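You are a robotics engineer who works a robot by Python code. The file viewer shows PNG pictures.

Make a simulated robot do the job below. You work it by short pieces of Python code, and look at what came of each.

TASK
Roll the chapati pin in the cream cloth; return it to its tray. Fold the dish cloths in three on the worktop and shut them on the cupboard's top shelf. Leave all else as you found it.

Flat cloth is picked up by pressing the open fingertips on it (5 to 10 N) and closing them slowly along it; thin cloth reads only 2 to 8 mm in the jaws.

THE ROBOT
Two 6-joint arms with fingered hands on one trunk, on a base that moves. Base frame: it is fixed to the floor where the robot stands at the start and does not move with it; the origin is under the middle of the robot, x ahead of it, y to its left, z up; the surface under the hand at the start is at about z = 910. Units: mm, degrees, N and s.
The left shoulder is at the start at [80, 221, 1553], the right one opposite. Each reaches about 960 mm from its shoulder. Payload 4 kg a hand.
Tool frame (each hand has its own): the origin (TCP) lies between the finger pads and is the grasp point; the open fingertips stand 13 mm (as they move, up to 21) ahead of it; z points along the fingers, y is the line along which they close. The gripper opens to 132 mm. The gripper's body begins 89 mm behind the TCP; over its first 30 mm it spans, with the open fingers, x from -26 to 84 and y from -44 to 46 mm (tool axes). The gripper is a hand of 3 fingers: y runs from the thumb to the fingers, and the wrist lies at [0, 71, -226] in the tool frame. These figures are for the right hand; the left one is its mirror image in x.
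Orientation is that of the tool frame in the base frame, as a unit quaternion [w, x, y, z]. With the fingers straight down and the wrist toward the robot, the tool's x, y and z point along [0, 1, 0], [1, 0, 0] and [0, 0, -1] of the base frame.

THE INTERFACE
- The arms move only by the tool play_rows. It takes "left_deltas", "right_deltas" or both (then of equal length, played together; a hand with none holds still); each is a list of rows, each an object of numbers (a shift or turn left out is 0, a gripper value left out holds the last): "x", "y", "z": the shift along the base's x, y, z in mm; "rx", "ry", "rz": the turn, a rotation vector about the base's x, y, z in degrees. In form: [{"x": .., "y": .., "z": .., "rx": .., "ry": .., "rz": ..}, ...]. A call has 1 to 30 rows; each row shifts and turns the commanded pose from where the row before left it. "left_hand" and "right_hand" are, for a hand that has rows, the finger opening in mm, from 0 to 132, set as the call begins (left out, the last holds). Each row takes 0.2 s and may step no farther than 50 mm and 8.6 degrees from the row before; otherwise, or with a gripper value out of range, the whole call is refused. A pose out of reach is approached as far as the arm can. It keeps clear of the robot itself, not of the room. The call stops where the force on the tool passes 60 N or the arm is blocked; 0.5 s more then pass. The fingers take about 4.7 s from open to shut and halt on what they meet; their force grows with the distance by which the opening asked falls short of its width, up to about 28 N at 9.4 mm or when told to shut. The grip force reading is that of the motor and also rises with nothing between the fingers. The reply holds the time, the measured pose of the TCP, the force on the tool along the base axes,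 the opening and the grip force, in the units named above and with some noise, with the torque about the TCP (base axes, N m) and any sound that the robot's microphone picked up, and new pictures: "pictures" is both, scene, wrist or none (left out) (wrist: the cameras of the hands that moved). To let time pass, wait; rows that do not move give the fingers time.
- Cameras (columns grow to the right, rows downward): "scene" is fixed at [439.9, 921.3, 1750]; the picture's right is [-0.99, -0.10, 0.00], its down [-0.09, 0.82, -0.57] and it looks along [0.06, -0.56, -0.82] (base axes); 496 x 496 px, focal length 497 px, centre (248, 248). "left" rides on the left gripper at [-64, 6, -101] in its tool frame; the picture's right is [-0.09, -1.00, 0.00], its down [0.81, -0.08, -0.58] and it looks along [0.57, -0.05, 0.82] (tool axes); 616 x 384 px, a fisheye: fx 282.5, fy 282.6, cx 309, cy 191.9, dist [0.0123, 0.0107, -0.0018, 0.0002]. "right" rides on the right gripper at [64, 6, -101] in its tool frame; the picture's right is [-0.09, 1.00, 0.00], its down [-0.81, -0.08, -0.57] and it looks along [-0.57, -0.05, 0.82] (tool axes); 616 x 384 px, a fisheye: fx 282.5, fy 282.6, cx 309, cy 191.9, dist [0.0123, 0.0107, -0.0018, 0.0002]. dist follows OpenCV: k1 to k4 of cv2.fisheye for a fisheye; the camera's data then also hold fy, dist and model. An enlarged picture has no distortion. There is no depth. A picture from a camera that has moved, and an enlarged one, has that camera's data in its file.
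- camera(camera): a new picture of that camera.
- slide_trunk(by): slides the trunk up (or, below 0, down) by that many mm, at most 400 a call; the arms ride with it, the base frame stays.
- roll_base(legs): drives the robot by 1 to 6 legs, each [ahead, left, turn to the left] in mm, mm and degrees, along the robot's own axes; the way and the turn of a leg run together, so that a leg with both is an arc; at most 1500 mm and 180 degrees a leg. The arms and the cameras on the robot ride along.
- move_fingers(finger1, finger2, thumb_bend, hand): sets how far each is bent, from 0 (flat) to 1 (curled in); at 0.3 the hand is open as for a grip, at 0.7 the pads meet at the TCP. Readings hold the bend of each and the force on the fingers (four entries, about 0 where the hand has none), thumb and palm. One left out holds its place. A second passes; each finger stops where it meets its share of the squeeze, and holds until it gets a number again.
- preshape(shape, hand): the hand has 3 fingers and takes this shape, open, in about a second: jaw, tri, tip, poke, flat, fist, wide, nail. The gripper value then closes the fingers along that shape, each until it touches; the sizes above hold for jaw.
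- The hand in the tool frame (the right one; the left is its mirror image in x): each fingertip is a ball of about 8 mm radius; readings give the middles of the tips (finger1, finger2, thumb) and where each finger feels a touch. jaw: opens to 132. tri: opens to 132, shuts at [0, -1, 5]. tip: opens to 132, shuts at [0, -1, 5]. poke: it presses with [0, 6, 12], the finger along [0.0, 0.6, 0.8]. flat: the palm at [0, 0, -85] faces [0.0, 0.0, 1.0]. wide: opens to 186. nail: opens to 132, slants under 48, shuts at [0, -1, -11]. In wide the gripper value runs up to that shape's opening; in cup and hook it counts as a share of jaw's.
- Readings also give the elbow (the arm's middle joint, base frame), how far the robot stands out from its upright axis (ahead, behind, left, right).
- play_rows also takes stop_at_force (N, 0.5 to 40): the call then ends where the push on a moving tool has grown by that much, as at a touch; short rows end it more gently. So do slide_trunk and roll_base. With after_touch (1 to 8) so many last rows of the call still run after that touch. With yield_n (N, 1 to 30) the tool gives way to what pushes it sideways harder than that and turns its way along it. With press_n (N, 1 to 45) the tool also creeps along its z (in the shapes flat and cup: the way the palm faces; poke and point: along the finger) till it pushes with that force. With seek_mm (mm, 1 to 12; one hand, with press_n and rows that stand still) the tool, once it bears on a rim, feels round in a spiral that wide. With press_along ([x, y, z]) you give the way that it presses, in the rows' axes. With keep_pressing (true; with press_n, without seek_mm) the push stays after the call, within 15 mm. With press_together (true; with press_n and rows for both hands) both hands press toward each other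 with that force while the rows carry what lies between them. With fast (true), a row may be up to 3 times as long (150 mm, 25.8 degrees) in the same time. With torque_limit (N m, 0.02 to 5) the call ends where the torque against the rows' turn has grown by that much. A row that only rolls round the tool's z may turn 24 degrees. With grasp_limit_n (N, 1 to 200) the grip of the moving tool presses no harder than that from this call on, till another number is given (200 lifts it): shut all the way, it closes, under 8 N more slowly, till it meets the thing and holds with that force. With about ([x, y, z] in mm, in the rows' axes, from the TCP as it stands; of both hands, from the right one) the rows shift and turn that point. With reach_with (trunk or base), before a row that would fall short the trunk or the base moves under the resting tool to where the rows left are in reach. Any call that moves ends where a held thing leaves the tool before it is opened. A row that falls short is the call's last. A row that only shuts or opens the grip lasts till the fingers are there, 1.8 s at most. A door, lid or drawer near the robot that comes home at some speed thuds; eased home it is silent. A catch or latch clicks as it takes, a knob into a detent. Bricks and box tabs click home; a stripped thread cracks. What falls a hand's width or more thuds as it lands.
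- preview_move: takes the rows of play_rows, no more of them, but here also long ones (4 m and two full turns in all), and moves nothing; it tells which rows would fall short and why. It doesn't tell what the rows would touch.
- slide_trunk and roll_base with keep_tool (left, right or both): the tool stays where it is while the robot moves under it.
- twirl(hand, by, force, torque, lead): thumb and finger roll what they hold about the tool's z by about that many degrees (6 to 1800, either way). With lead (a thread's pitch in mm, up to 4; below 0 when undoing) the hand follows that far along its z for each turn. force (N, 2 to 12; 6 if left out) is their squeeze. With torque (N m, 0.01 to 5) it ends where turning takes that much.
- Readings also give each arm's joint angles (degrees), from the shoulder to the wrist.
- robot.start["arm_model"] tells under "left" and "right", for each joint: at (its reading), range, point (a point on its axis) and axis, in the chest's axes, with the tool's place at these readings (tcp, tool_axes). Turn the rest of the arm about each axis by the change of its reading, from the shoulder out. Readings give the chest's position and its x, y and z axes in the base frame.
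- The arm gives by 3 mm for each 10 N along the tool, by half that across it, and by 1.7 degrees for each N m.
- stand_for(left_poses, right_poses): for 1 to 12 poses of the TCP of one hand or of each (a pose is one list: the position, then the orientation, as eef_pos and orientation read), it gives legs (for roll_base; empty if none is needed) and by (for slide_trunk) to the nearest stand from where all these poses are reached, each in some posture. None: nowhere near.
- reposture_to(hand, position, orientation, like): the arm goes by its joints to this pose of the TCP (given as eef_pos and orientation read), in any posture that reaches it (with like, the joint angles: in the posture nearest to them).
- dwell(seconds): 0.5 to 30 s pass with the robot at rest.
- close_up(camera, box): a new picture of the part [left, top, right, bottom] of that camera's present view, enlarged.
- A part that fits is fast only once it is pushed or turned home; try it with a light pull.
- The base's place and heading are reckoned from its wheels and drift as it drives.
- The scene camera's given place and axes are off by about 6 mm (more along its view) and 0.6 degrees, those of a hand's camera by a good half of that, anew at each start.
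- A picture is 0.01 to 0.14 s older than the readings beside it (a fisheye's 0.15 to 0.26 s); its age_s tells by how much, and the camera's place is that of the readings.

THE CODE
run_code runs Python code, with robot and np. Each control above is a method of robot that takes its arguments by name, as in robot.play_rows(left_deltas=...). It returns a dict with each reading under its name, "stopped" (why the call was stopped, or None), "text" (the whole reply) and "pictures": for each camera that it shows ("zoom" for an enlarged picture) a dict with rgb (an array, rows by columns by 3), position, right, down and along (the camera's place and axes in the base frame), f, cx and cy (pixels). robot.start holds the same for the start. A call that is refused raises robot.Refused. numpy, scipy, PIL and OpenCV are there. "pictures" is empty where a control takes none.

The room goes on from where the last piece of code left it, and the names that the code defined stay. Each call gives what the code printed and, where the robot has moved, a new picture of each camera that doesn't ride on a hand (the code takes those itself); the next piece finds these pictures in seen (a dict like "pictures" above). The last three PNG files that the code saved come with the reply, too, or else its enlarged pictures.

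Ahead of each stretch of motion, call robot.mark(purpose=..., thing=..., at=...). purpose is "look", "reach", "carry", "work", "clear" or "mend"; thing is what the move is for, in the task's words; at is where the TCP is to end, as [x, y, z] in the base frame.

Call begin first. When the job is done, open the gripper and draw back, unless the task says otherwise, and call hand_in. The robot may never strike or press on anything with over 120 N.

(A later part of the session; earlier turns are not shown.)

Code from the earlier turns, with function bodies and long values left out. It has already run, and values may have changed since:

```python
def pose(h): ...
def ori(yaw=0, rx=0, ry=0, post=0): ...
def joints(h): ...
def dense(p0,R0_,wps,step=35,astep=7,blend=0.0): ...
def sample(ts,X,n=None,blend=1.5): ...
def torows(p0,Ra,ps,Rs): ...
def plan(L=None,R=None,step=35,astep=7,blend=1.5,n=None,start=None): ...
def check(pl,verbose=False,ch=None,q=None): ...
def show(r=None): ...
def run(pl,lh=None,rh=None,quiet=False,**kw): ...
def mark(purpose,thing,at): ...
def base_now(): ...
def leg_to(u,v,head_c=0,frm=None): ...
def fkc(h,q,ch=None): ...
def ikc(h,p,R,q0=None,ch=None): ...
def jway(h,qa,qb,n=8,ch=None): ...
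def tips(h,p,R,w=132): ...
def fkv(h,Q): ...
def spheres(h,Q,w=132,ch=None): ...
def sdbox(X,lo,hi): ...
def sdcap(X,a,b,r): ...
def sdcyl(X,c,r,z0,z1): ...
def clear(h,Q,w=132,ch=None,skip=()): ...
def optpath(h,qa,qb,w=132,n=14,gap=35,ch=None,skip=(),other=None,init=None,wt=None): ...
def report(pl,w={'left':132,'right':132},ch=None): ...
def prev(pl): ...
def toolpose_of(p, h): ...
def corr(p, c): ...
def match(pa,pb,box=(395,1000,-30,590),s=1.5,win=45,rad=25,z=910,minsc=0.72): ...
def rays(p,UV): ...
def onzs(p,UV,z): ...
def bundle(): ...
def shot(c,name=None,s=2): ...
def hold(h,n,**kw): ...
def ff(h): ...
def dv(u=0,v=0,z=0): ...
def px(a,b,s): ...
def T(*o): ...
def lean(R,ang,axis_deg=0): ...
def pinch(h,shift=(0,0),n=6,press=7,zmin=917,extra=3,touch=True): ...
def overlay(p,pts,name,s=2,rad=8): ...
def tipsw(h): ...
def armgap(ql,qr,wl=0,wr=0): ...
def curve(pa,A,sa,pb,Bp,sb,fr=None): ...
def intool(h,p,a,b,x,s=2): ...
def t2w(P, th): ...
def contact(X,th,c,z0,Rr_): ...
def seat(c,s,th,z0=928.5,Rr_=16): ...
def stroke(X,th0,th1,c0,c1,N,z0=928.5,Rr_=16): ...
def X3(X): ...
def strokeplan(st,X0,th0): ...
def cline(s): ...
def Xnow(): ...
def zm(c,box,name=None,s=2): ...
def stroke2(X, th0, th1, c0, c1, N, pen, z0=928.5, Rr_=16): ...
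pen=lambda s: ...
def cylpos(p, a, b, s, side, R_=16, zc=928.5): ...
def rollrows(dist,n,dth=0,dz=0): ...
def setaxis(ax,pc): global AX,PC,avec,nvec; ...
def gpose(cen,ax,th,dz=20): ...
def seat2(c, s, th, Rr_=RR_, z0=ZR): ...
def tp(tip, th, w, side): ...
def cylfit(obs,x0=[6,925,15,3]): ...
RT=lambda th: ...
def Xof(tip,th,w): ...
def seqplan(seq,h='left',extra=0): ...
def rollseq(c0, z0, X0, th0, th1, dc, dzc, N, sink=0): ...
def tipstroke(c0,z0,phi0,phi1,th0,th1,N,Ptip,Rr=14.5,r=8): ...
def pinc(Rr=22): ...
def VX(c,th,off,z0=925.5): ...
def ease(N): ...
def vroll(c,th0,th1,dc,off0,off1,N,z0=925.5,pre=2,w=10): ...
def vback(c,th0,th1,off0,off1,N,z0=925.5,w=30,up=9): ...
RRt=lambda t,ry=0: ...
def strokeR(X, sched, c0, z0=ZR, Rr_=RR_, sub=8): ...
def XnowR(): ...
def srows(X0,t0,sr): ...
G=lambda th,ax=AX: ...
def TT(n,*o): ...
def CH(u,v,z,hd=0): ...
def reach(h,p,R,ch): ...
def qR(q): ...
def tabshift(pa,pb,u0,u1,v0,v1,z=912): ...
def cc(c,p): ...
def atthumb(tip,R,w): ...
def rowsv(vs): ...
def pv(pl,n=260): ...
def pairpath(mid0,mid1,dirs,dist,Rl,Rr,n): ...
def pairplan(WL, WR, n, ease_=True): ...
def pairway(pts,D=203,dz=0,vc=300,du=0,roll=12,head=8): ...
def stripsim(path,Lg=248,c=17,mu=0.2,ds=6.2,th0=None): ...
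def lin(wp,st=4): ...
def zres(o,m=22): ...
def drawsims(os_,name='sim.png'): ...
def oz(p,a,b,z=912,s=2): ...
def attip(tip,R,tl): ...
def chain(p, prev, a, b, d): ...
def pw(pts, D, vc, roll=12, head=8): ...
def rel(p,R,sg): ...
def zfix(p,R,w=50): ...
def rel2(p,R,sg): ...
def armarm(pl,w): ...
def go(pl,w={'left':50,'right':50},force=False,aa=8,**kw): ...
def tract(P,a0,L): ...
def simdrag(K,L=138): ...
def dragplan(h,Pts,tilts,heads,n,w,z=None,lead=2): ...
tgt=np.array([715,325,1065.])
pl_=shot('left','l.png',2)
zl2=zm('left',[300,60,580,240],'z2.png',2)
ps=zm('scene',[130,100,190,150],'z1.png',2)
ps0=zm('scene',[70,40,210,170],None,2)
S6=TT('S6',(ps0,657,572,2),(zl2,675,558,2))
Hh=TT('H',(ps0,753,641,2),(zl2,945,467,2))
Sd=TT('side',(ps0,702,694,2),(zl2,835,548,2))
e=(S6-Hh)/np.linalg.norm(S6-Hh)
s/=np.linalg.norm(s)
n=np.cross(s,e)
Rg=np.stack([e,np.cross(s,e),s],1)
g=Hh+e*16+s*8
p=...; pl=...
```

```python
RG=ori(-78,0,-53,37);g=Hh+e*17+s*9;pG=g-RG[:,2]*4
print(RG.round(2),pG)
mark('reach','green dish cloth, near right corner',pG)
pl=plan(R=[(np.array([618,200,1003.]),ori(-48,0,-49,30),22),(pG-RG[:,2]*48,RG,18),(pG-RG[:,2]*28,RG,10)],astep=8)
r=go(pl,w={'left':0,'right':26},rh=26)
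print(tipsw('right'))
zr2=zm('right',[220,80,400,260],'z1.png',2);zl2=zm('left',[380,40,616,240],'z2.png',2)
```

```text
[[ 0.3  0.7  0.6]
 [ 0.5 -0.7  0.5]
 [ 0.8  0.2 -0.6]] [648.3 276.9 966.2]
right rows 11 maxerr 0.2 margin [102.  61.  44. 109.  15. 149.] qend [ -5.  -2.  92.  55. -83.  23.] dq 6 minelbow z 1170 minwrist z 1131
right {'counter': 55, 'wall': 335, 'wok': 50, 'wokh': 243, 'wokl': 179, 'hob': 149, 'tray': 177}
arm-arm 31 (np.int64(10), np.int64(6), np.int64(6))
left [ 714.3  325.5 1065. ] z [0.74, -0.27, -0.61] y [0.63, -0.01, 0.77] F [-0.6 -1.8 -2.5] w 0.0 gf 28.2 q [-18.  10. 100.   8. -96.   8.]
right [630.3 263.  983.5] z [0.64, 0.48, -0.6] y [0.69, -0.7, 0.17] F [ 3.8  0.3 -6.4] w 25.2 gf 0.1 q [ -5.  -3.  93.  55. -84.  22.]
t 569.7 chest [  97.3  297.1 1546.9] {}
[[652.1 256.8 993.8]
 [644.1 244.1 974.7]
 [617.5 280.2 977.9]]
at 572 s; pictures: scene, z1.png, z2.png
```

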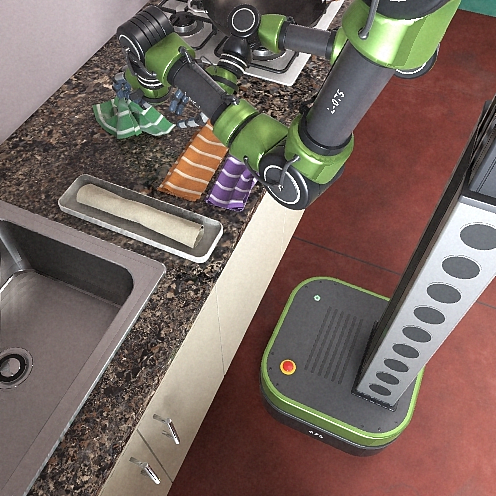

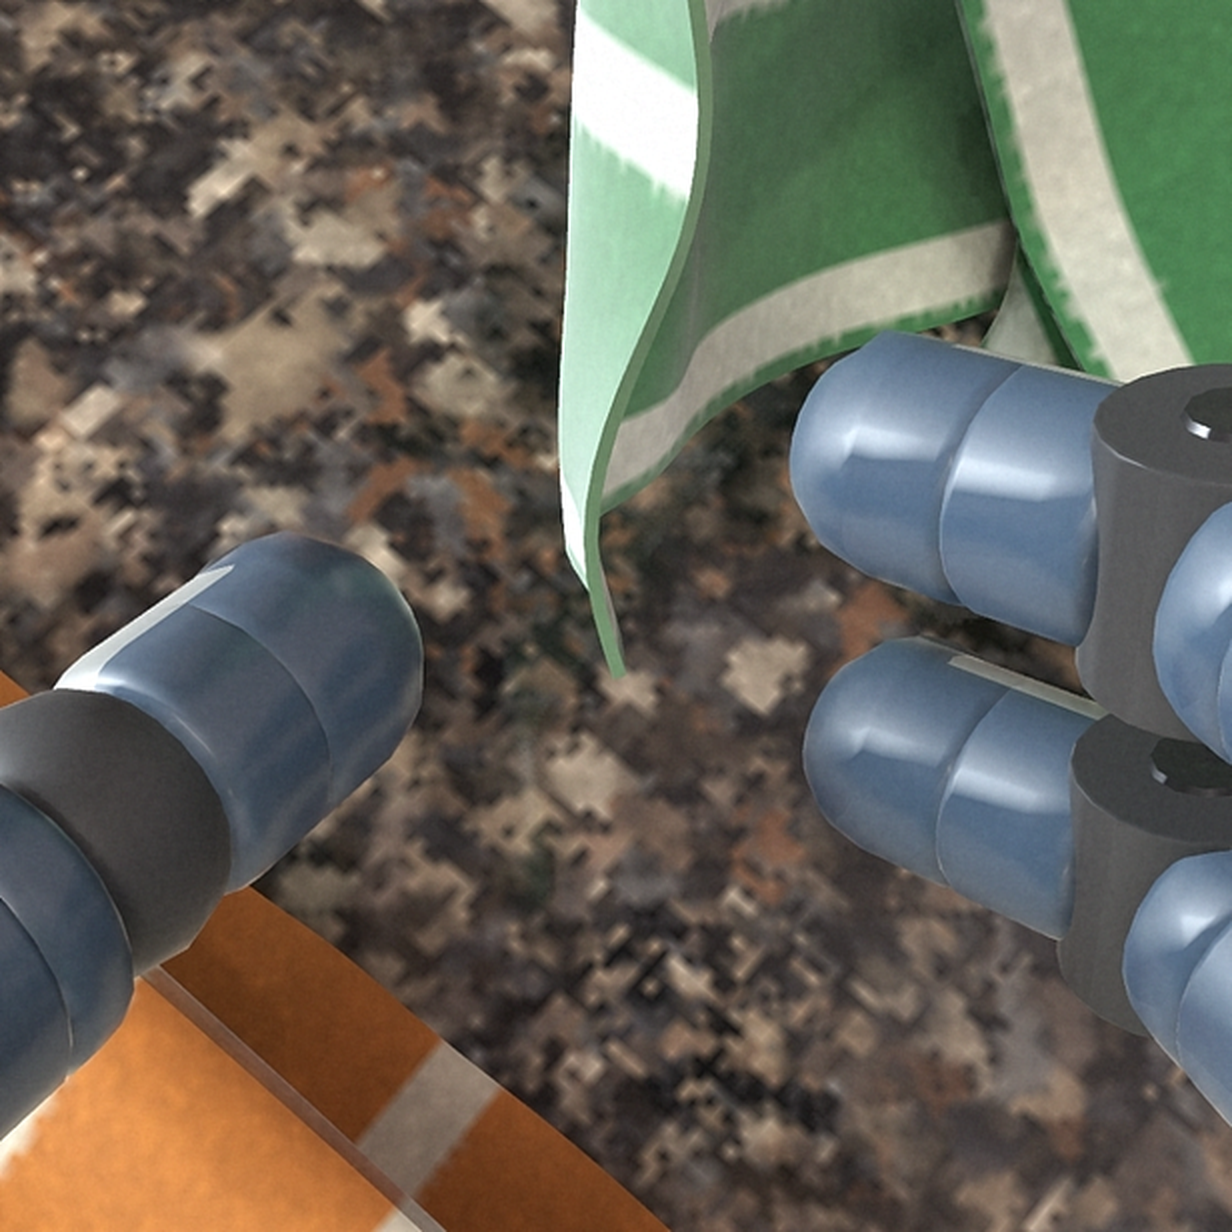

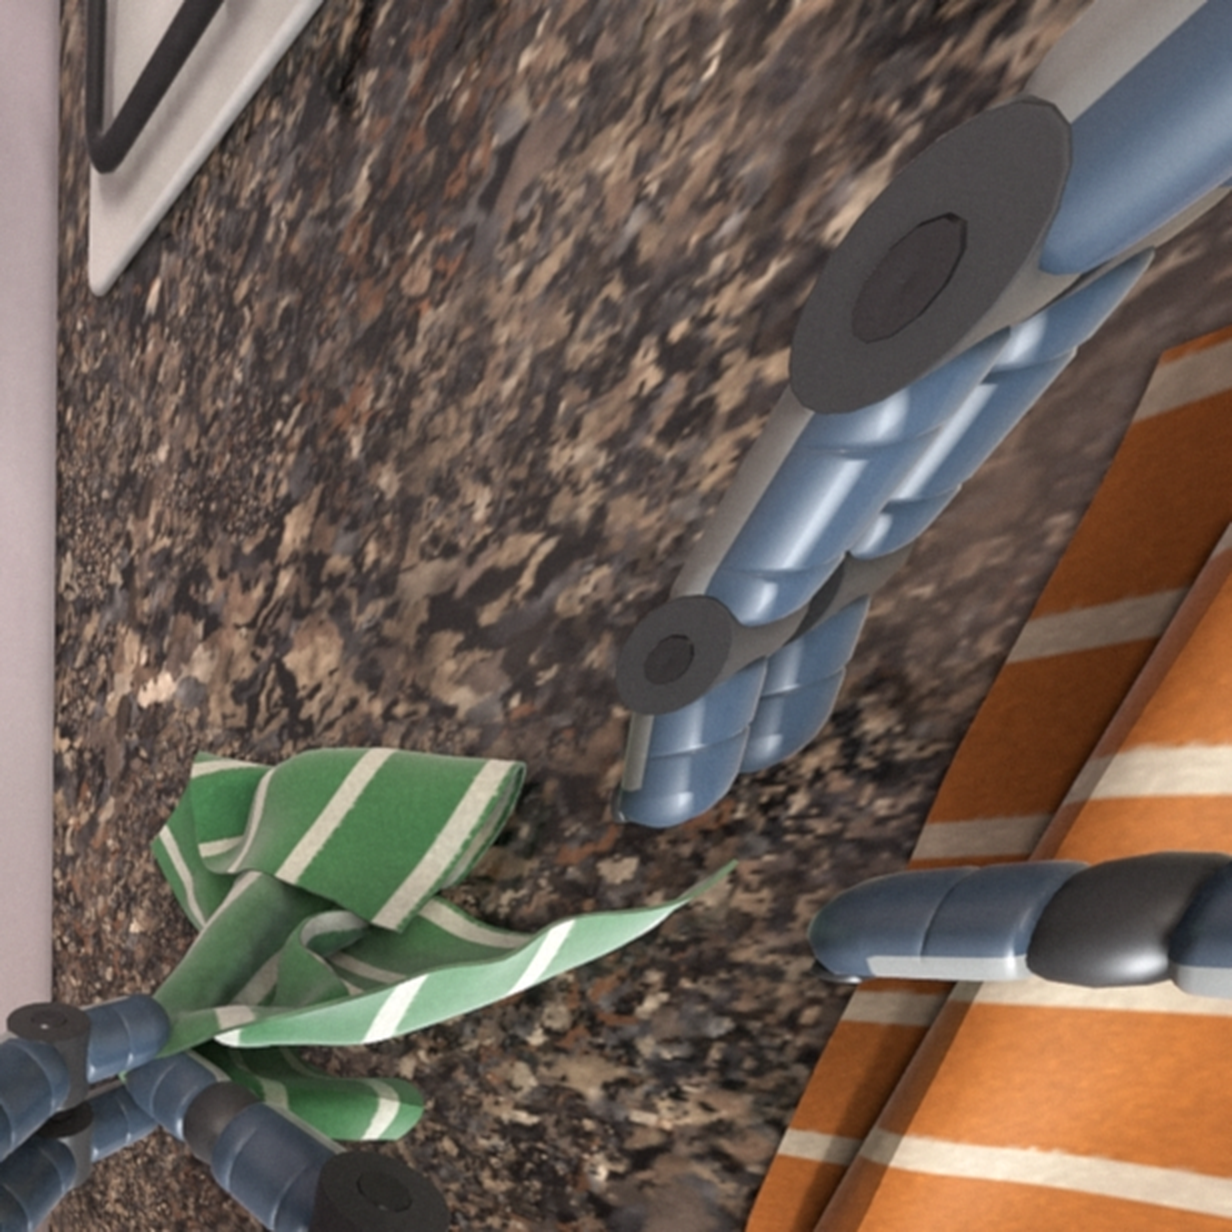

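```python
H2=TT('H',(zr2,618,676,2),(zl2,735,862,2),(ps,764,498,2));S6=TT('S6',(zr2,703,145,2),(zl2,563,921,2),(ps,538,340,2))
p,R=pose('right');print((H2-p)@R,(S6-p)@R)
a=(H2-p)@R;b=(S6-p)@R;m=a+(b-a)*17/np.linalg.norm(b-a)
q=p+R@np.array([m[0],m[1]+1,m[2]+6]);print(q)
pl=plan(R=[(q,R,9)])
r=go(pl,w={'left':0,'right':26})
zr2=zm('right',[220,80,400,260],'z1.png',2)
if r is not None:
    r=hold('right',6,right_hand=0);ff('right')
zr3=zm('right',[220,80,400,260],'z2.png',2)
```

```text
H [638.2 266.6 956.2] [0.7 0.6 0.1]
S6 [660.1 282.7 989.6] [1.2 0.8 0.6]
[-16.8  -1.6  23.2] [25.2  7.8 24.8]
[651.3 275.1 965.9]
right rows 5 maxerr 0.1 margin [101.  64.  55. 109.  32. 150.] qend [ -6.   1.  85.  55. -80.  21.] dq 2 minelbow z 1171 minwrist z 1114
right {'counter': 38, 'wall': 335, 'wok': 47, 'wokh': 253, 'wokl': 175, 'hob': 145, 'tray': 163}
arm-arm 30 (np.int64(1), np.int64(6), np.int64(6))
left [ 714.2  325.5 1065.1] z [0.74, -0.27, -0.61] y [0.63, -0.01, 0.77] F [-0.  -1.8 -2.5] w 0.0 gf 27.7 q [-18.  10. 100.   8. -96.   8.]
right [651.3 275.7 966. ] z [0.64, 0.48, -0.6] y [0.69, -0.7, 0.17] F [ 3.3  0.1 -6.2] w 25.2 gf 0.1 q [ -6.   1.  86.  55. -80.  21.]
t 576.9 chest [  97.3  297.1 1546.9] {}
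right ff [0.0, 0.1, 0.1, 0.0, 0.1, 0.0] tips [[11.7, 6.2, 5.2], [-11.6, 3.0, 5.2], [-0.1, -1.7, 4.1]] bend [0.71, 0.72, 0.7]
at 582 s; pictures: scene, z1.png, z2.png
```

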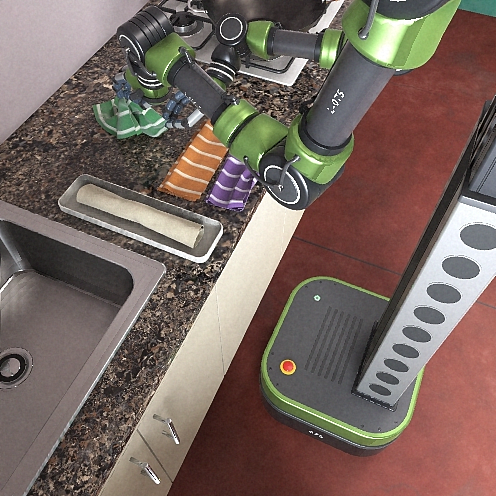

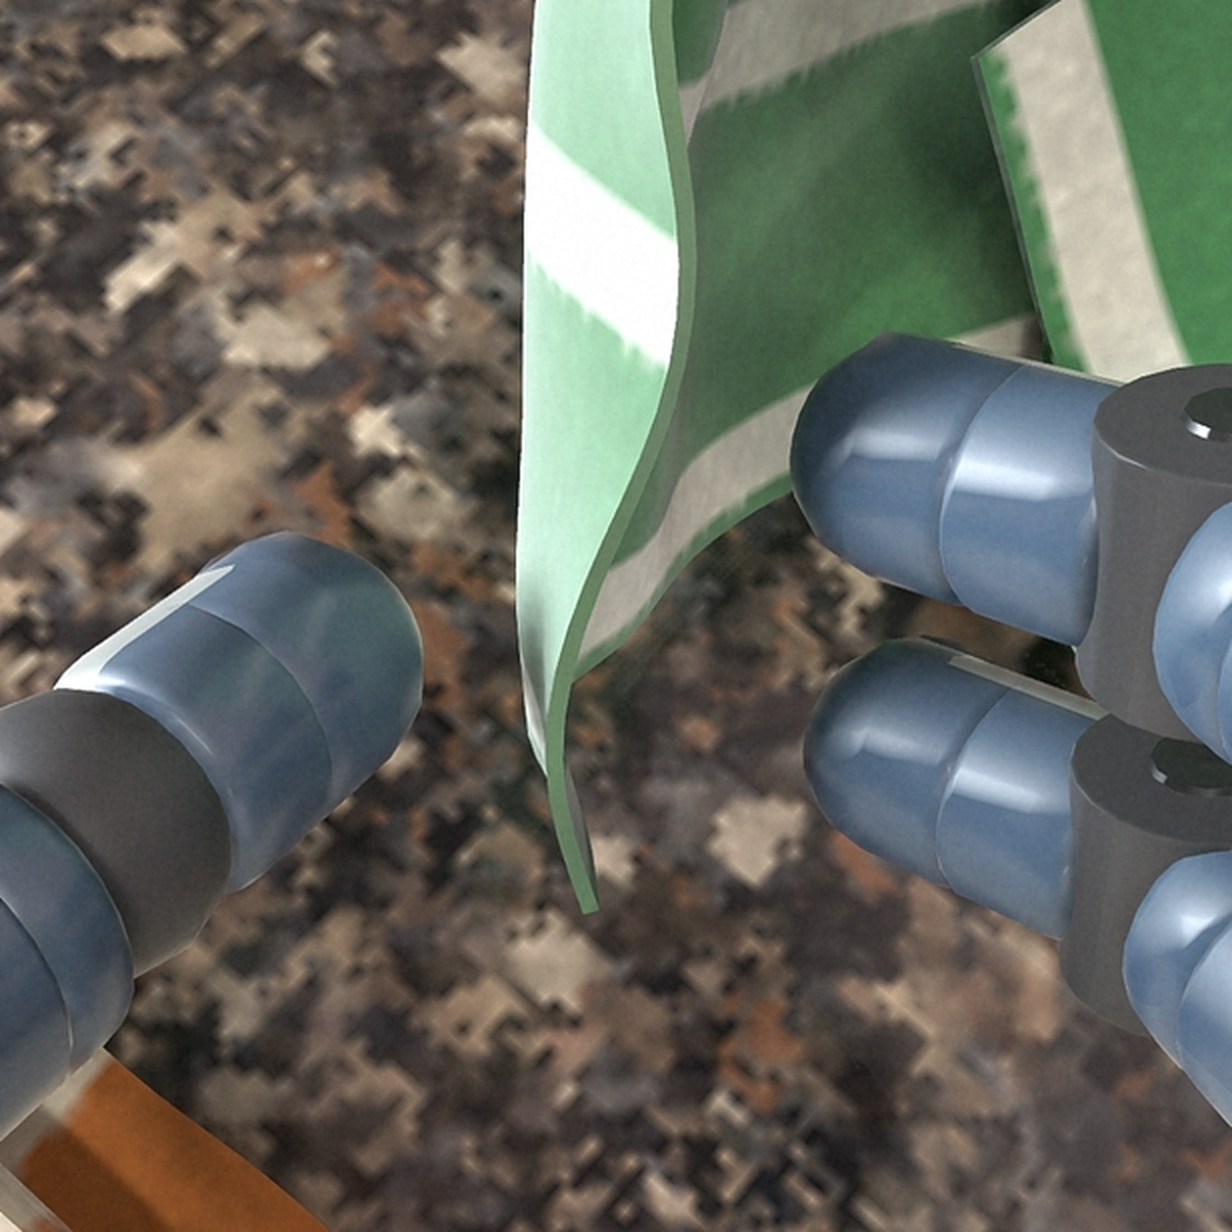

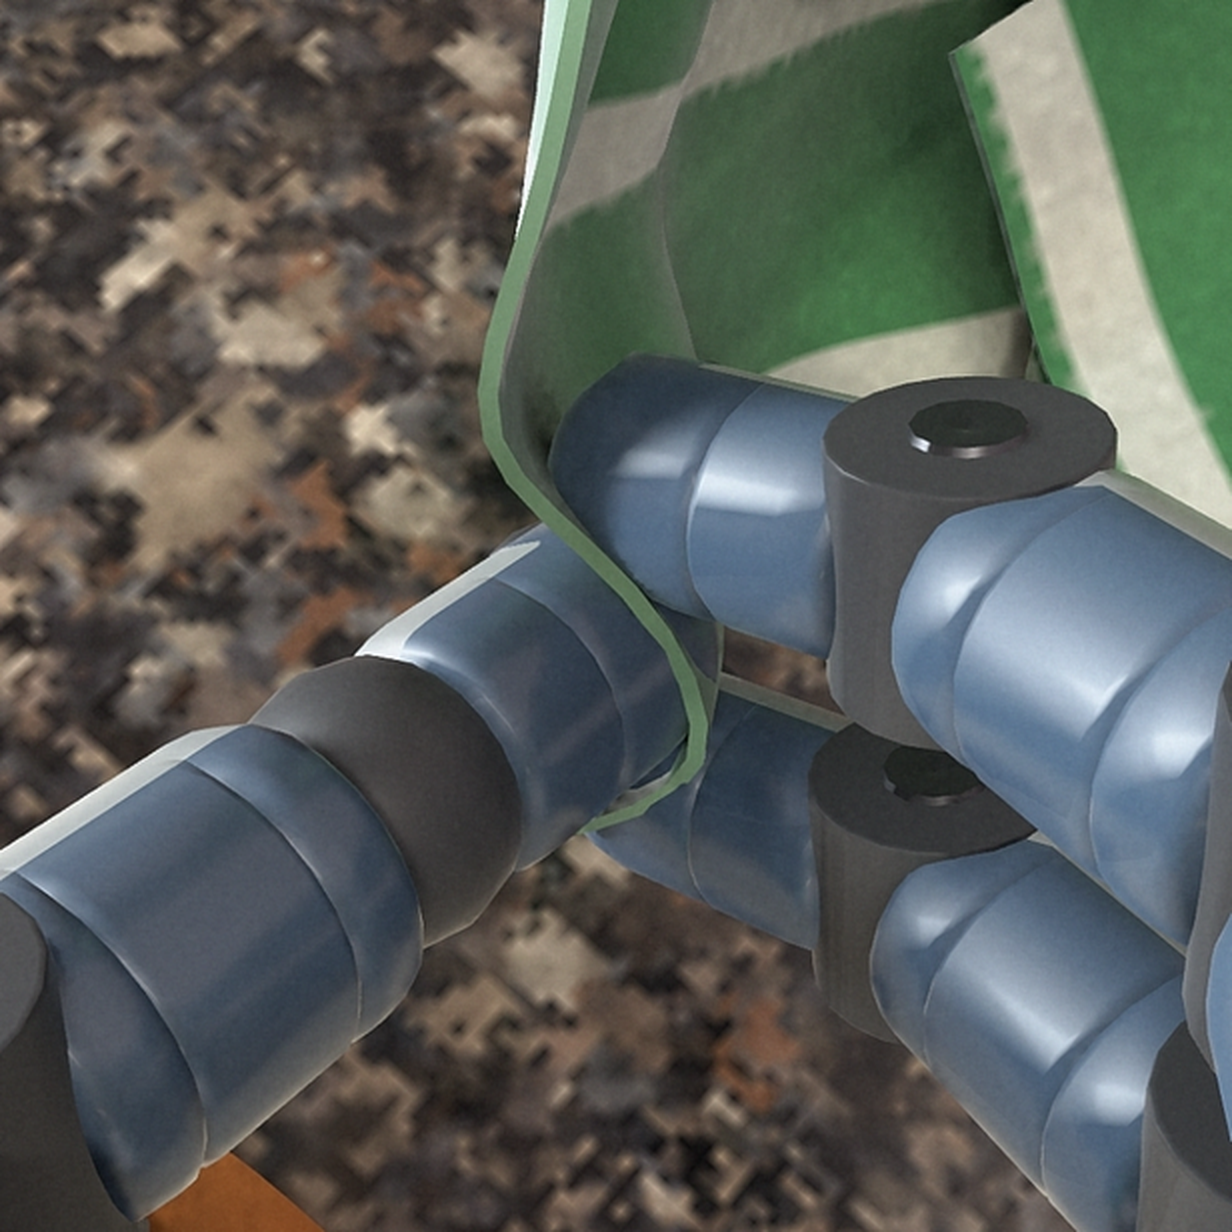

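```python
pL,RL=pose('left');pR,RR=pose('right');print(np.linalg.norm(pL-pR))
WL=[(np.array([714,355,1072.]),ori(12,0,-52,-26)),(np.array([712,388,1078.]),ori(12,0,-52,-32))]
WR=[(np.array([668,266,1002.]),ori(-45,0,-52,34)),(np.array([700,268,1058.]),ori(-12,0,-50,28))]
pl=pairplan(WL,WR,12)
print(np.linalg.norm(pl['left']['ps']-pl['right']['ps'],axis=1).round())
mark('work','green dish cloth: level the near edge',WR[-1][0])
r=go(pl,w={'left':0,'right':0})
pr=shot('right','r.png',2);pl_=shot('left','l.png',2);ps=zm('scene',[60,60,200,190],'z1.png',2)
```

```text
127.4006279419376
[127. 127. 126. 125. 124. 122. 121. 120. 120. 120. 121. 122.]
left rows 12 maxerr 0.1 margin [ 90.  76.  46. 151.  12. 158.] qend [  -6.   10.  101.   13. -103.  -14.] dq 2 minelbow z 1184 minwrist z 1258
right rows 12 maxerr 0.1 margin [ 91.  68.  48. 111.  15. 152.] qend [ -16.   10.   99.   10. -100.   -1.] dq 5 minelbow z 1173 minwrist z 1119
left {'counter': 137, 'wall': 282, 'wok': 274, 'wokh': 510, 'wokl': 333, 'hob': 361, 'tray': 144}
right {'counter': 38, 'wall': 296, 'wok': 51, 'wokh': 264, 'wokl': 175, 'hob': 150, 'tray': 173}
arm-arm 32 (np.int64(1), np.int64(6), np.int64(6))
left [ 712.4  388.3 1078. ] z [0.67, -0.41, -0.61] y [0.62, -0.14, 0.77] F [-0.7 -2.1 -2.8] w 0.0 gf 28.7 q [  -6.    9.  102.   12. -103.  -13.]
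right [ 699.8  268.2 1057.4] z [0.67, 0.36, -0.64] y [0.66, 0.11, 0.75] F [ 0.3 -2.  -3.8] w 0.0 gf 28.2 q [ -16.    9.  100.   10. -100.   -1.]
t 585.5 chest [  97.7  297.8 1546.9] {}
at 588 s; pictures: scene, r.png, l.png, z1.png
```

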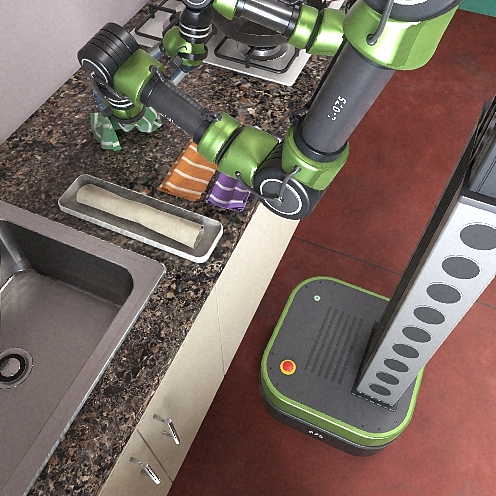

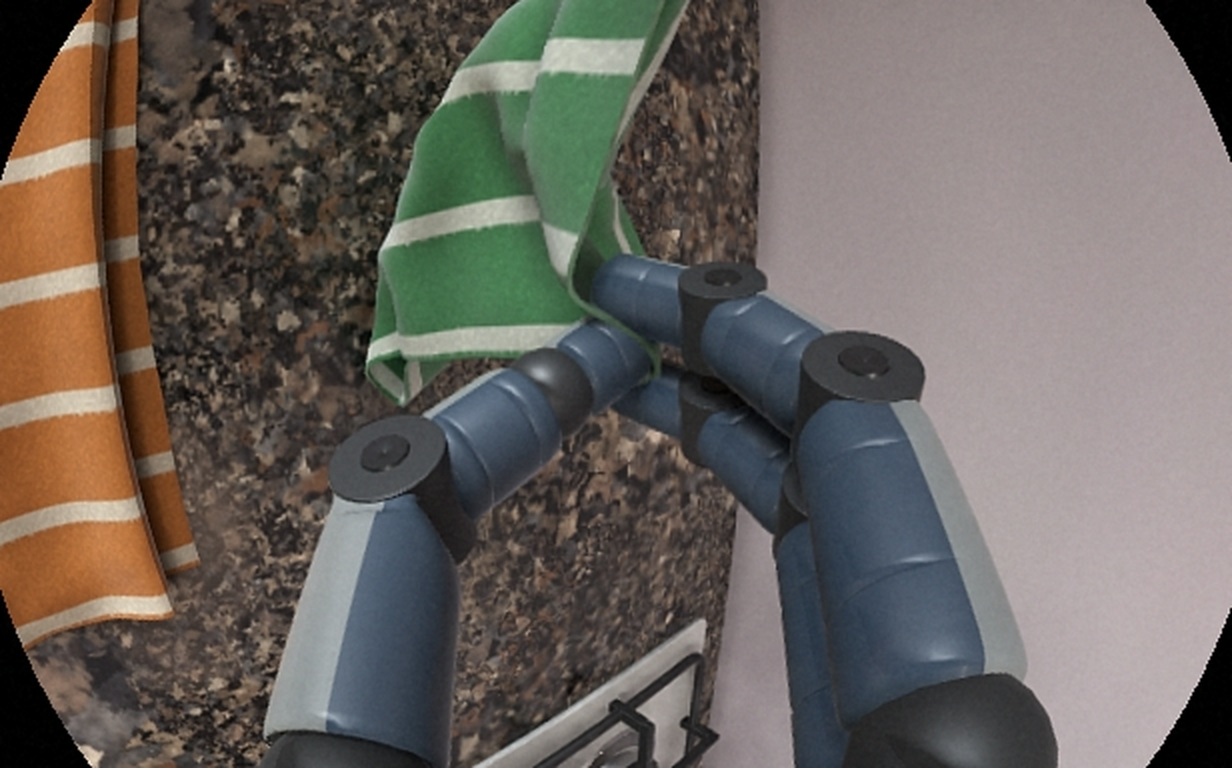

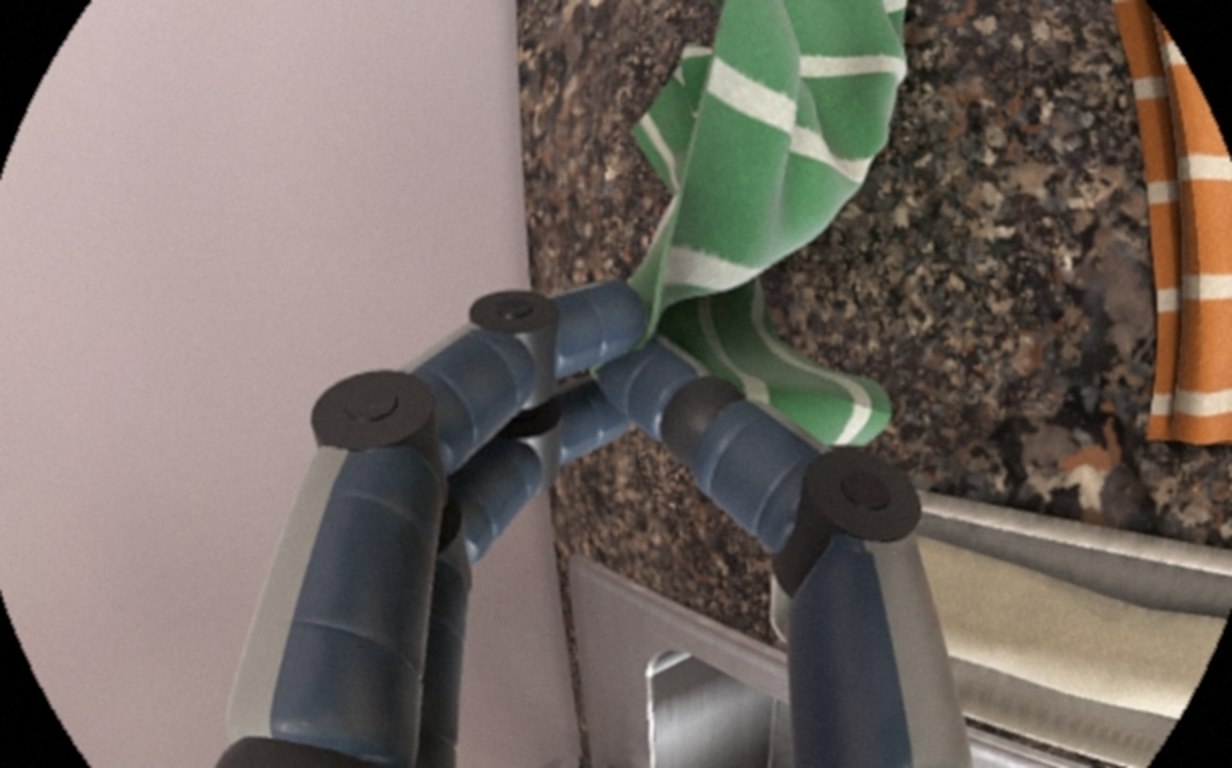

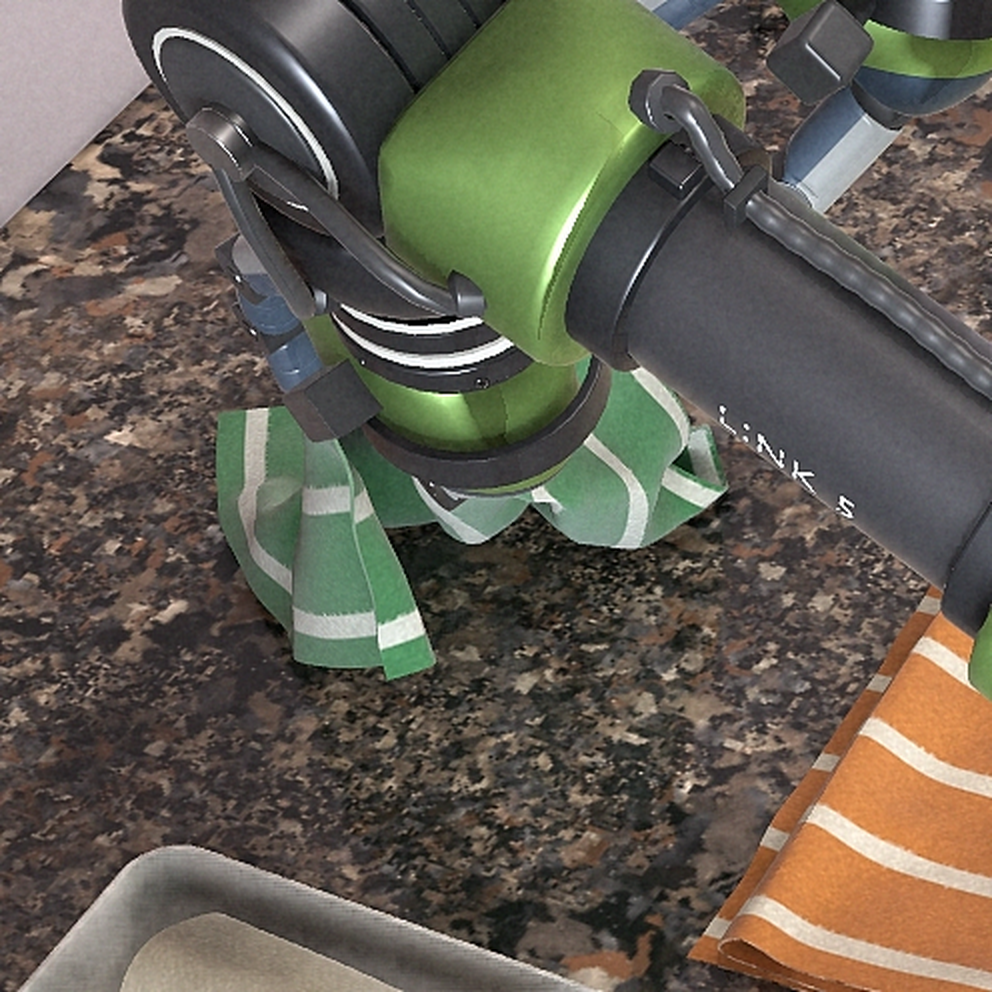

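```python
WL=[(np.array([708,376,1026.]),ori(12,0,-49,-30)),(np.array([696,326,982.]),ori(12,0,-46,-28)),(np.array([684,280,950.]),ori(12,0,-44,-28))]
WR=[(np.array([698,256,1028.]),ori(-12,0,-48,27)),(np.array([692,209,1008.]),ori(-12,0,-46,24)),(np.array([684,168,996.]),ori(-12,0,-44,22))]
pl=pairplan(WL,WR,12)
print(np.linalg.norm(pl['left']['ps']-pl['right']['ps'],axis=1).round())
mark('work','green dish cloth: trail out the left corner',WL[-1][0])
r=go(pl,w={'left':0,'right':0})
pr=shot('right','r.png',2);pl_=shot('left','l.png',2);ps=zm('scene',[80,60,200,170],'z1.png',2)
```

```text
[122. 122. 121. 121. 120. 120. 120. 120. 120. 121. 121. 121.]
left rows 12 maxerr 0.2 margin [ 85.  75.  46. 152.  13. 158.] qend [-22.  12.  80.   8. -88.   3.] dq 3 minelbow z 1183 minwrist z 1160
right rows 12 maxerr 0.2 margin [ 91.  72.  49. 154.  16. 166.] qend [ -5.   6.  95.   9. -99.  -6.] dq 2 minelbow z 1178 minwrist z 1206
left {'counter': 22, 'wall': 283, 'wok': 218, 'wokh': 455, 'wokl': 297, 'hob': 284, 'tray': 103}
right {'counter': 68, 'wall': 296, 'wok': 81, 'wokh': 266, 'wokl': 173, 'hob': 167, 'tray': 201}
arm-arm 22 (np.int64(7), np.int64(6), np.int64(6))
left [683.9 279.5 950.1] z [0.61, -0.33, -0.72] y [0.72, -0.14, 0.68] F [-0.4 -1.1 -1.5] w 0.0 gf 27.4 q [-22.  11.  81.   8. -88.   3.]
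right [683.6 167.2 996.3] z [0.65, 0.26, -0.71] y [0.72, 0.07, 0.68] F [ 0.4 -1.8 -3.4] w 0.0 gf 28.1 q [ -5.   5.  96.   9. -99.  -7.]
t 591.8 chest [  97.4  296.7 1546.9] {}
at 592 s; pictures: scene, r.png, l.png, z1.png
```

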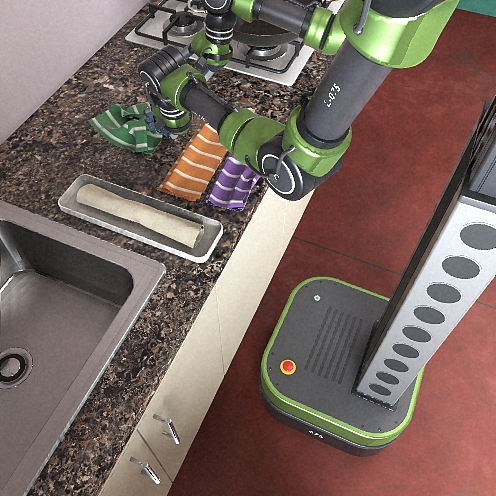

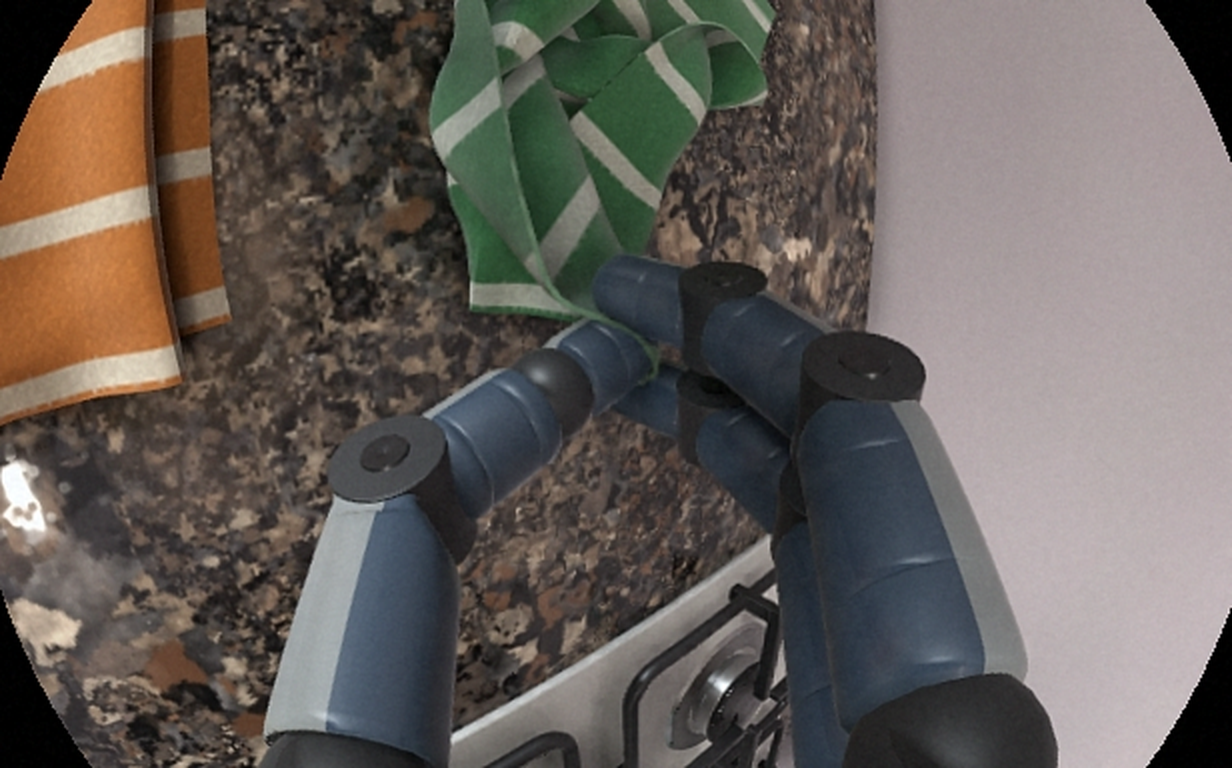

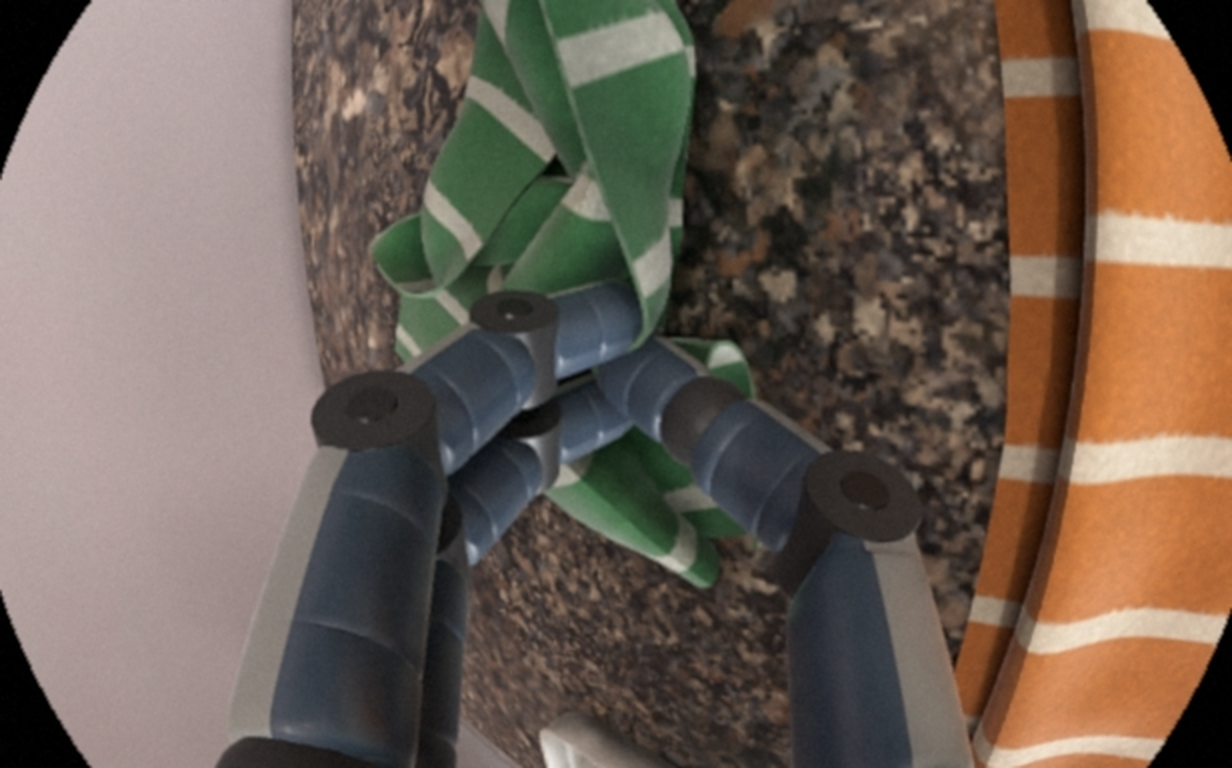

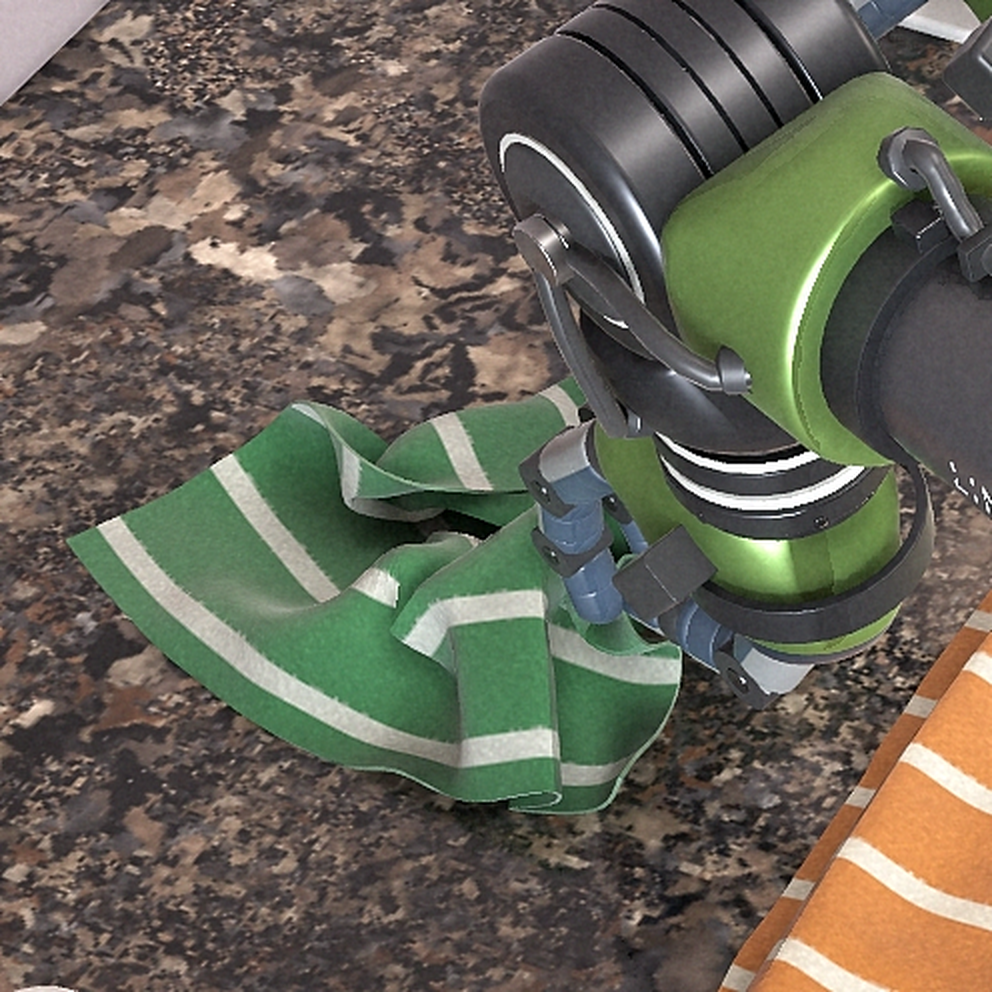

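```python
ps=zm('scene',[132,122,178,164],'z1.png',2);zl2=zm('left',[270,140,420,310],'z2.png',2)
```

```text
at 592 s; pictures: z1.png, z2.png
```

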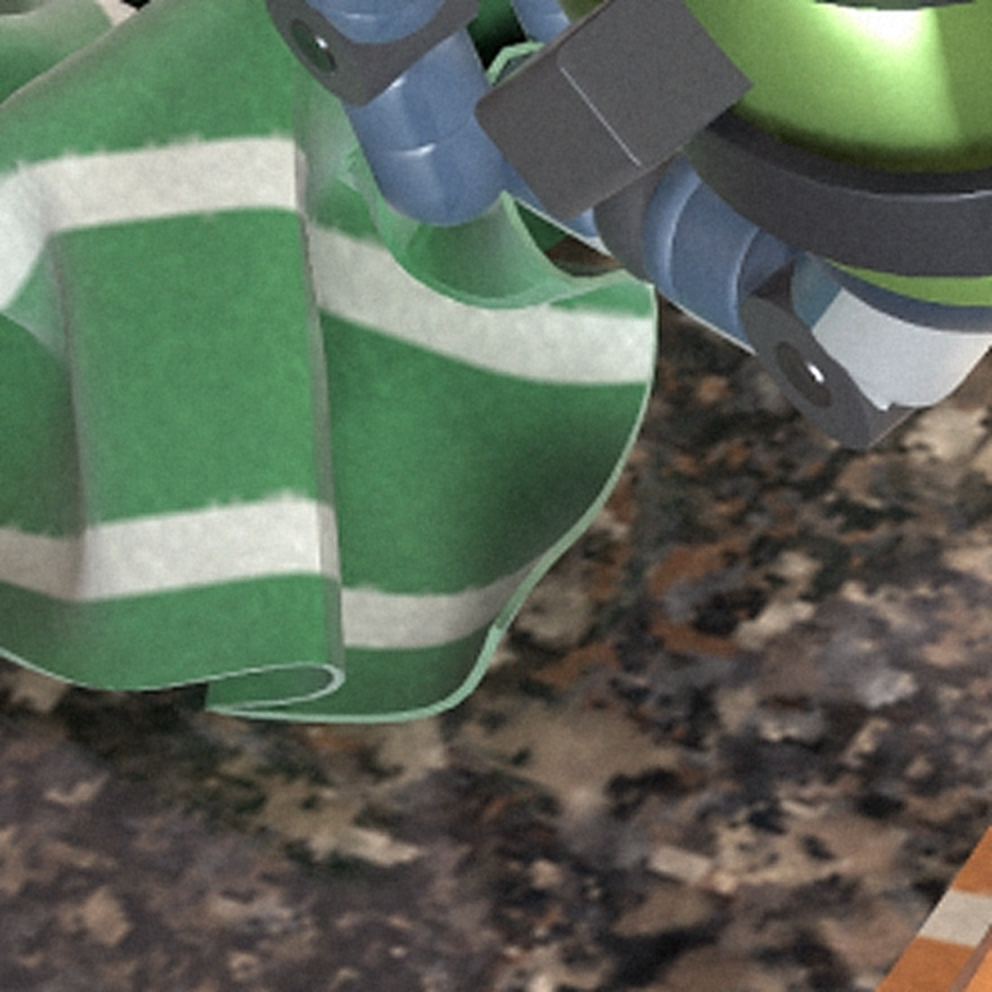

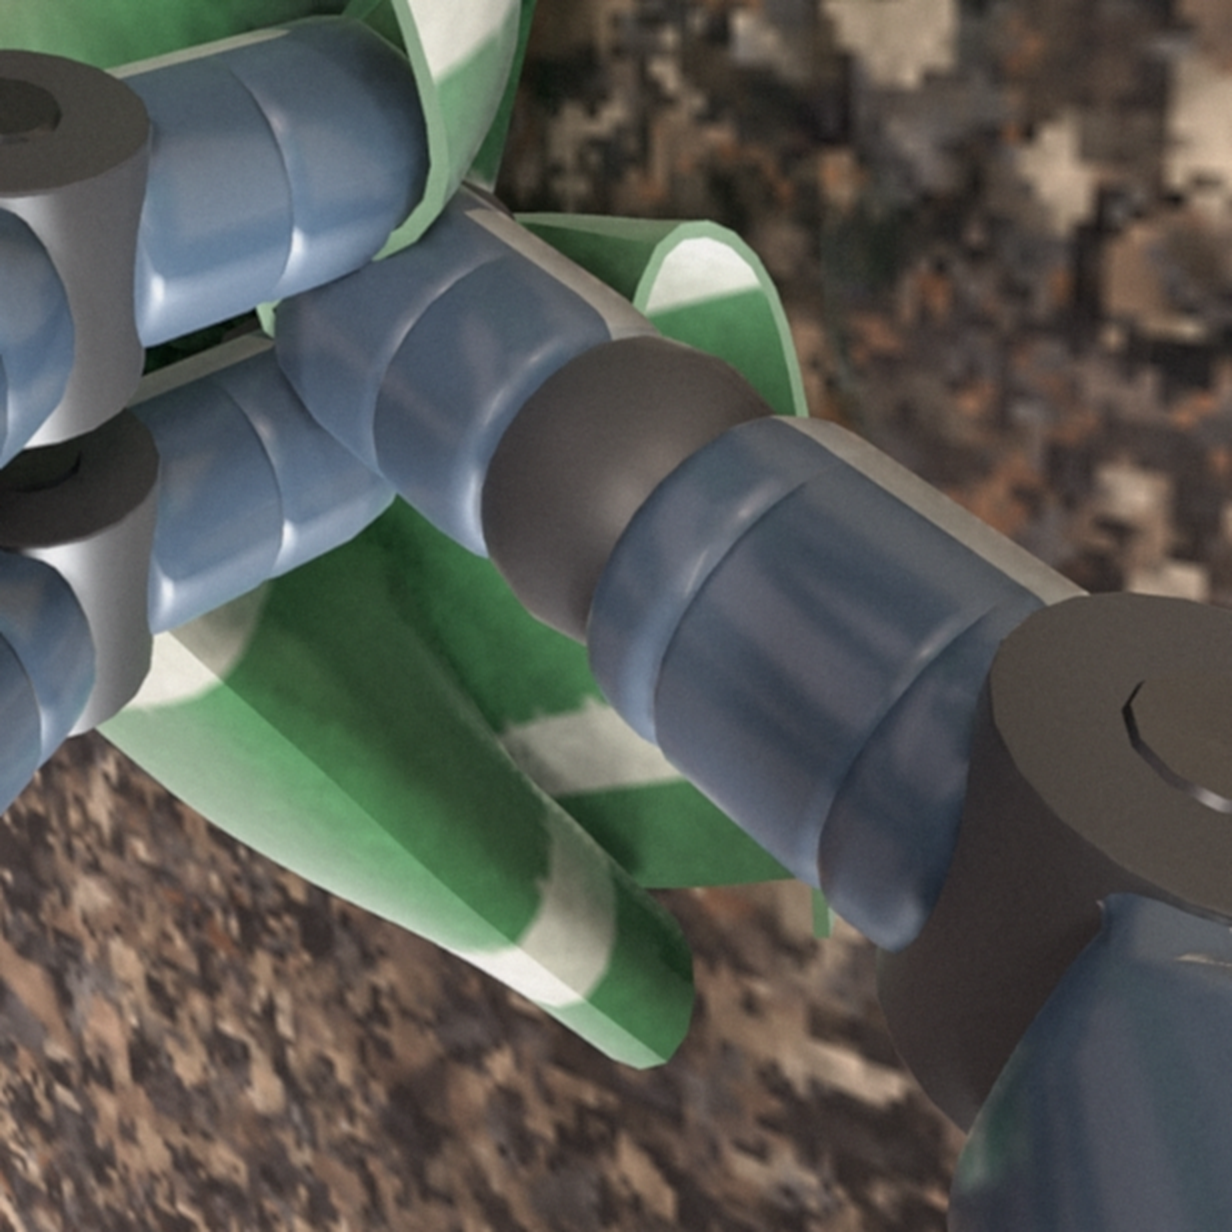

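```python
E=TT('E',(ps,497,630,2),(zl2,822,938,2))
TT('S2fold',(ps,652,320,2),(zl2,745,245,2))
TT('pleat',(ps,338,680,2),(zl2,672,1055,2))
print('wall base',oz(ps,450,712,914),'S1 base',oz(ps,440,620,914))
print(tipsw('left'))
```

```text
E [663.1 328.8 924.5] [0.3 0.3]
S2fold [672.5 277.9 921.5] [1.5 1.5]
pleat [674.7 343.2 925.9] [0.3 0.3]
wall base [669. 333. 914.] S1 base [677. 321. 914.]
[[686.  266.5 951. ]
 [693.3 288.  945.7]
 [685.1 278.9 945.4]]
at 592 s; pictures: none, as the robot has not moved
```

```python
p,R=pose('left');R2=ori(12,0,-50,-22)
mark('reach','green dish cloth, near left corner',p+[14,25,10])
pl=plan(L=[(p+[6,1,4],R,3),(p+[14,16,8],R2,5)])
r=go(pl,w={'left':16,'right':0},lh=16)
print(tipsw('left'))
ps=zm('scene',[122,112,182,168],'z1.png',2);pl_=shot('left','l.png',2)
```

```text
left rows 8 maxerr 0.2 margin [ 85.  75.  64. 155.  27. 165.] qend [-21.   9.  83.   8. -81.   7.] dq 2 minelbow z 1183 minwrist z 1156
left {'counter': 17, 'wall': 294, 'wok': 218, 'wokh': 456, 'wokl': 296, 'hob': 285, 'tray': 118}
arm-arm 26 (np.int64(2), np.int64(6), np.int64(6))
left [698.3 295.4 958. ] z [0.71, -0.29, -0.64] y [0.66, -0.05, 0.75] F [-0.8 -2.1 -2.2] w 15.6 gf 0.0 q [-21.   9.  83.   8. -82.   8.]
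right [683.6 167.4 996.1] z [0.65, 0.26, -0.72] y [0.73, 0.07, 0.68] F [ 0.8 -1.8 -3.5] w 0.0 gf 27.4 q [ -5.   5.  96.   9. -99.  -7.]
t 594.6 chest [  97.3  297.1 1546.9] {}
[[709.1 282.4 968.3]
 [714.8 304.8 963.7]
 [689.6 295.2 942.5]]
at 595 s; pictures: scene, z1.png, l.png
```

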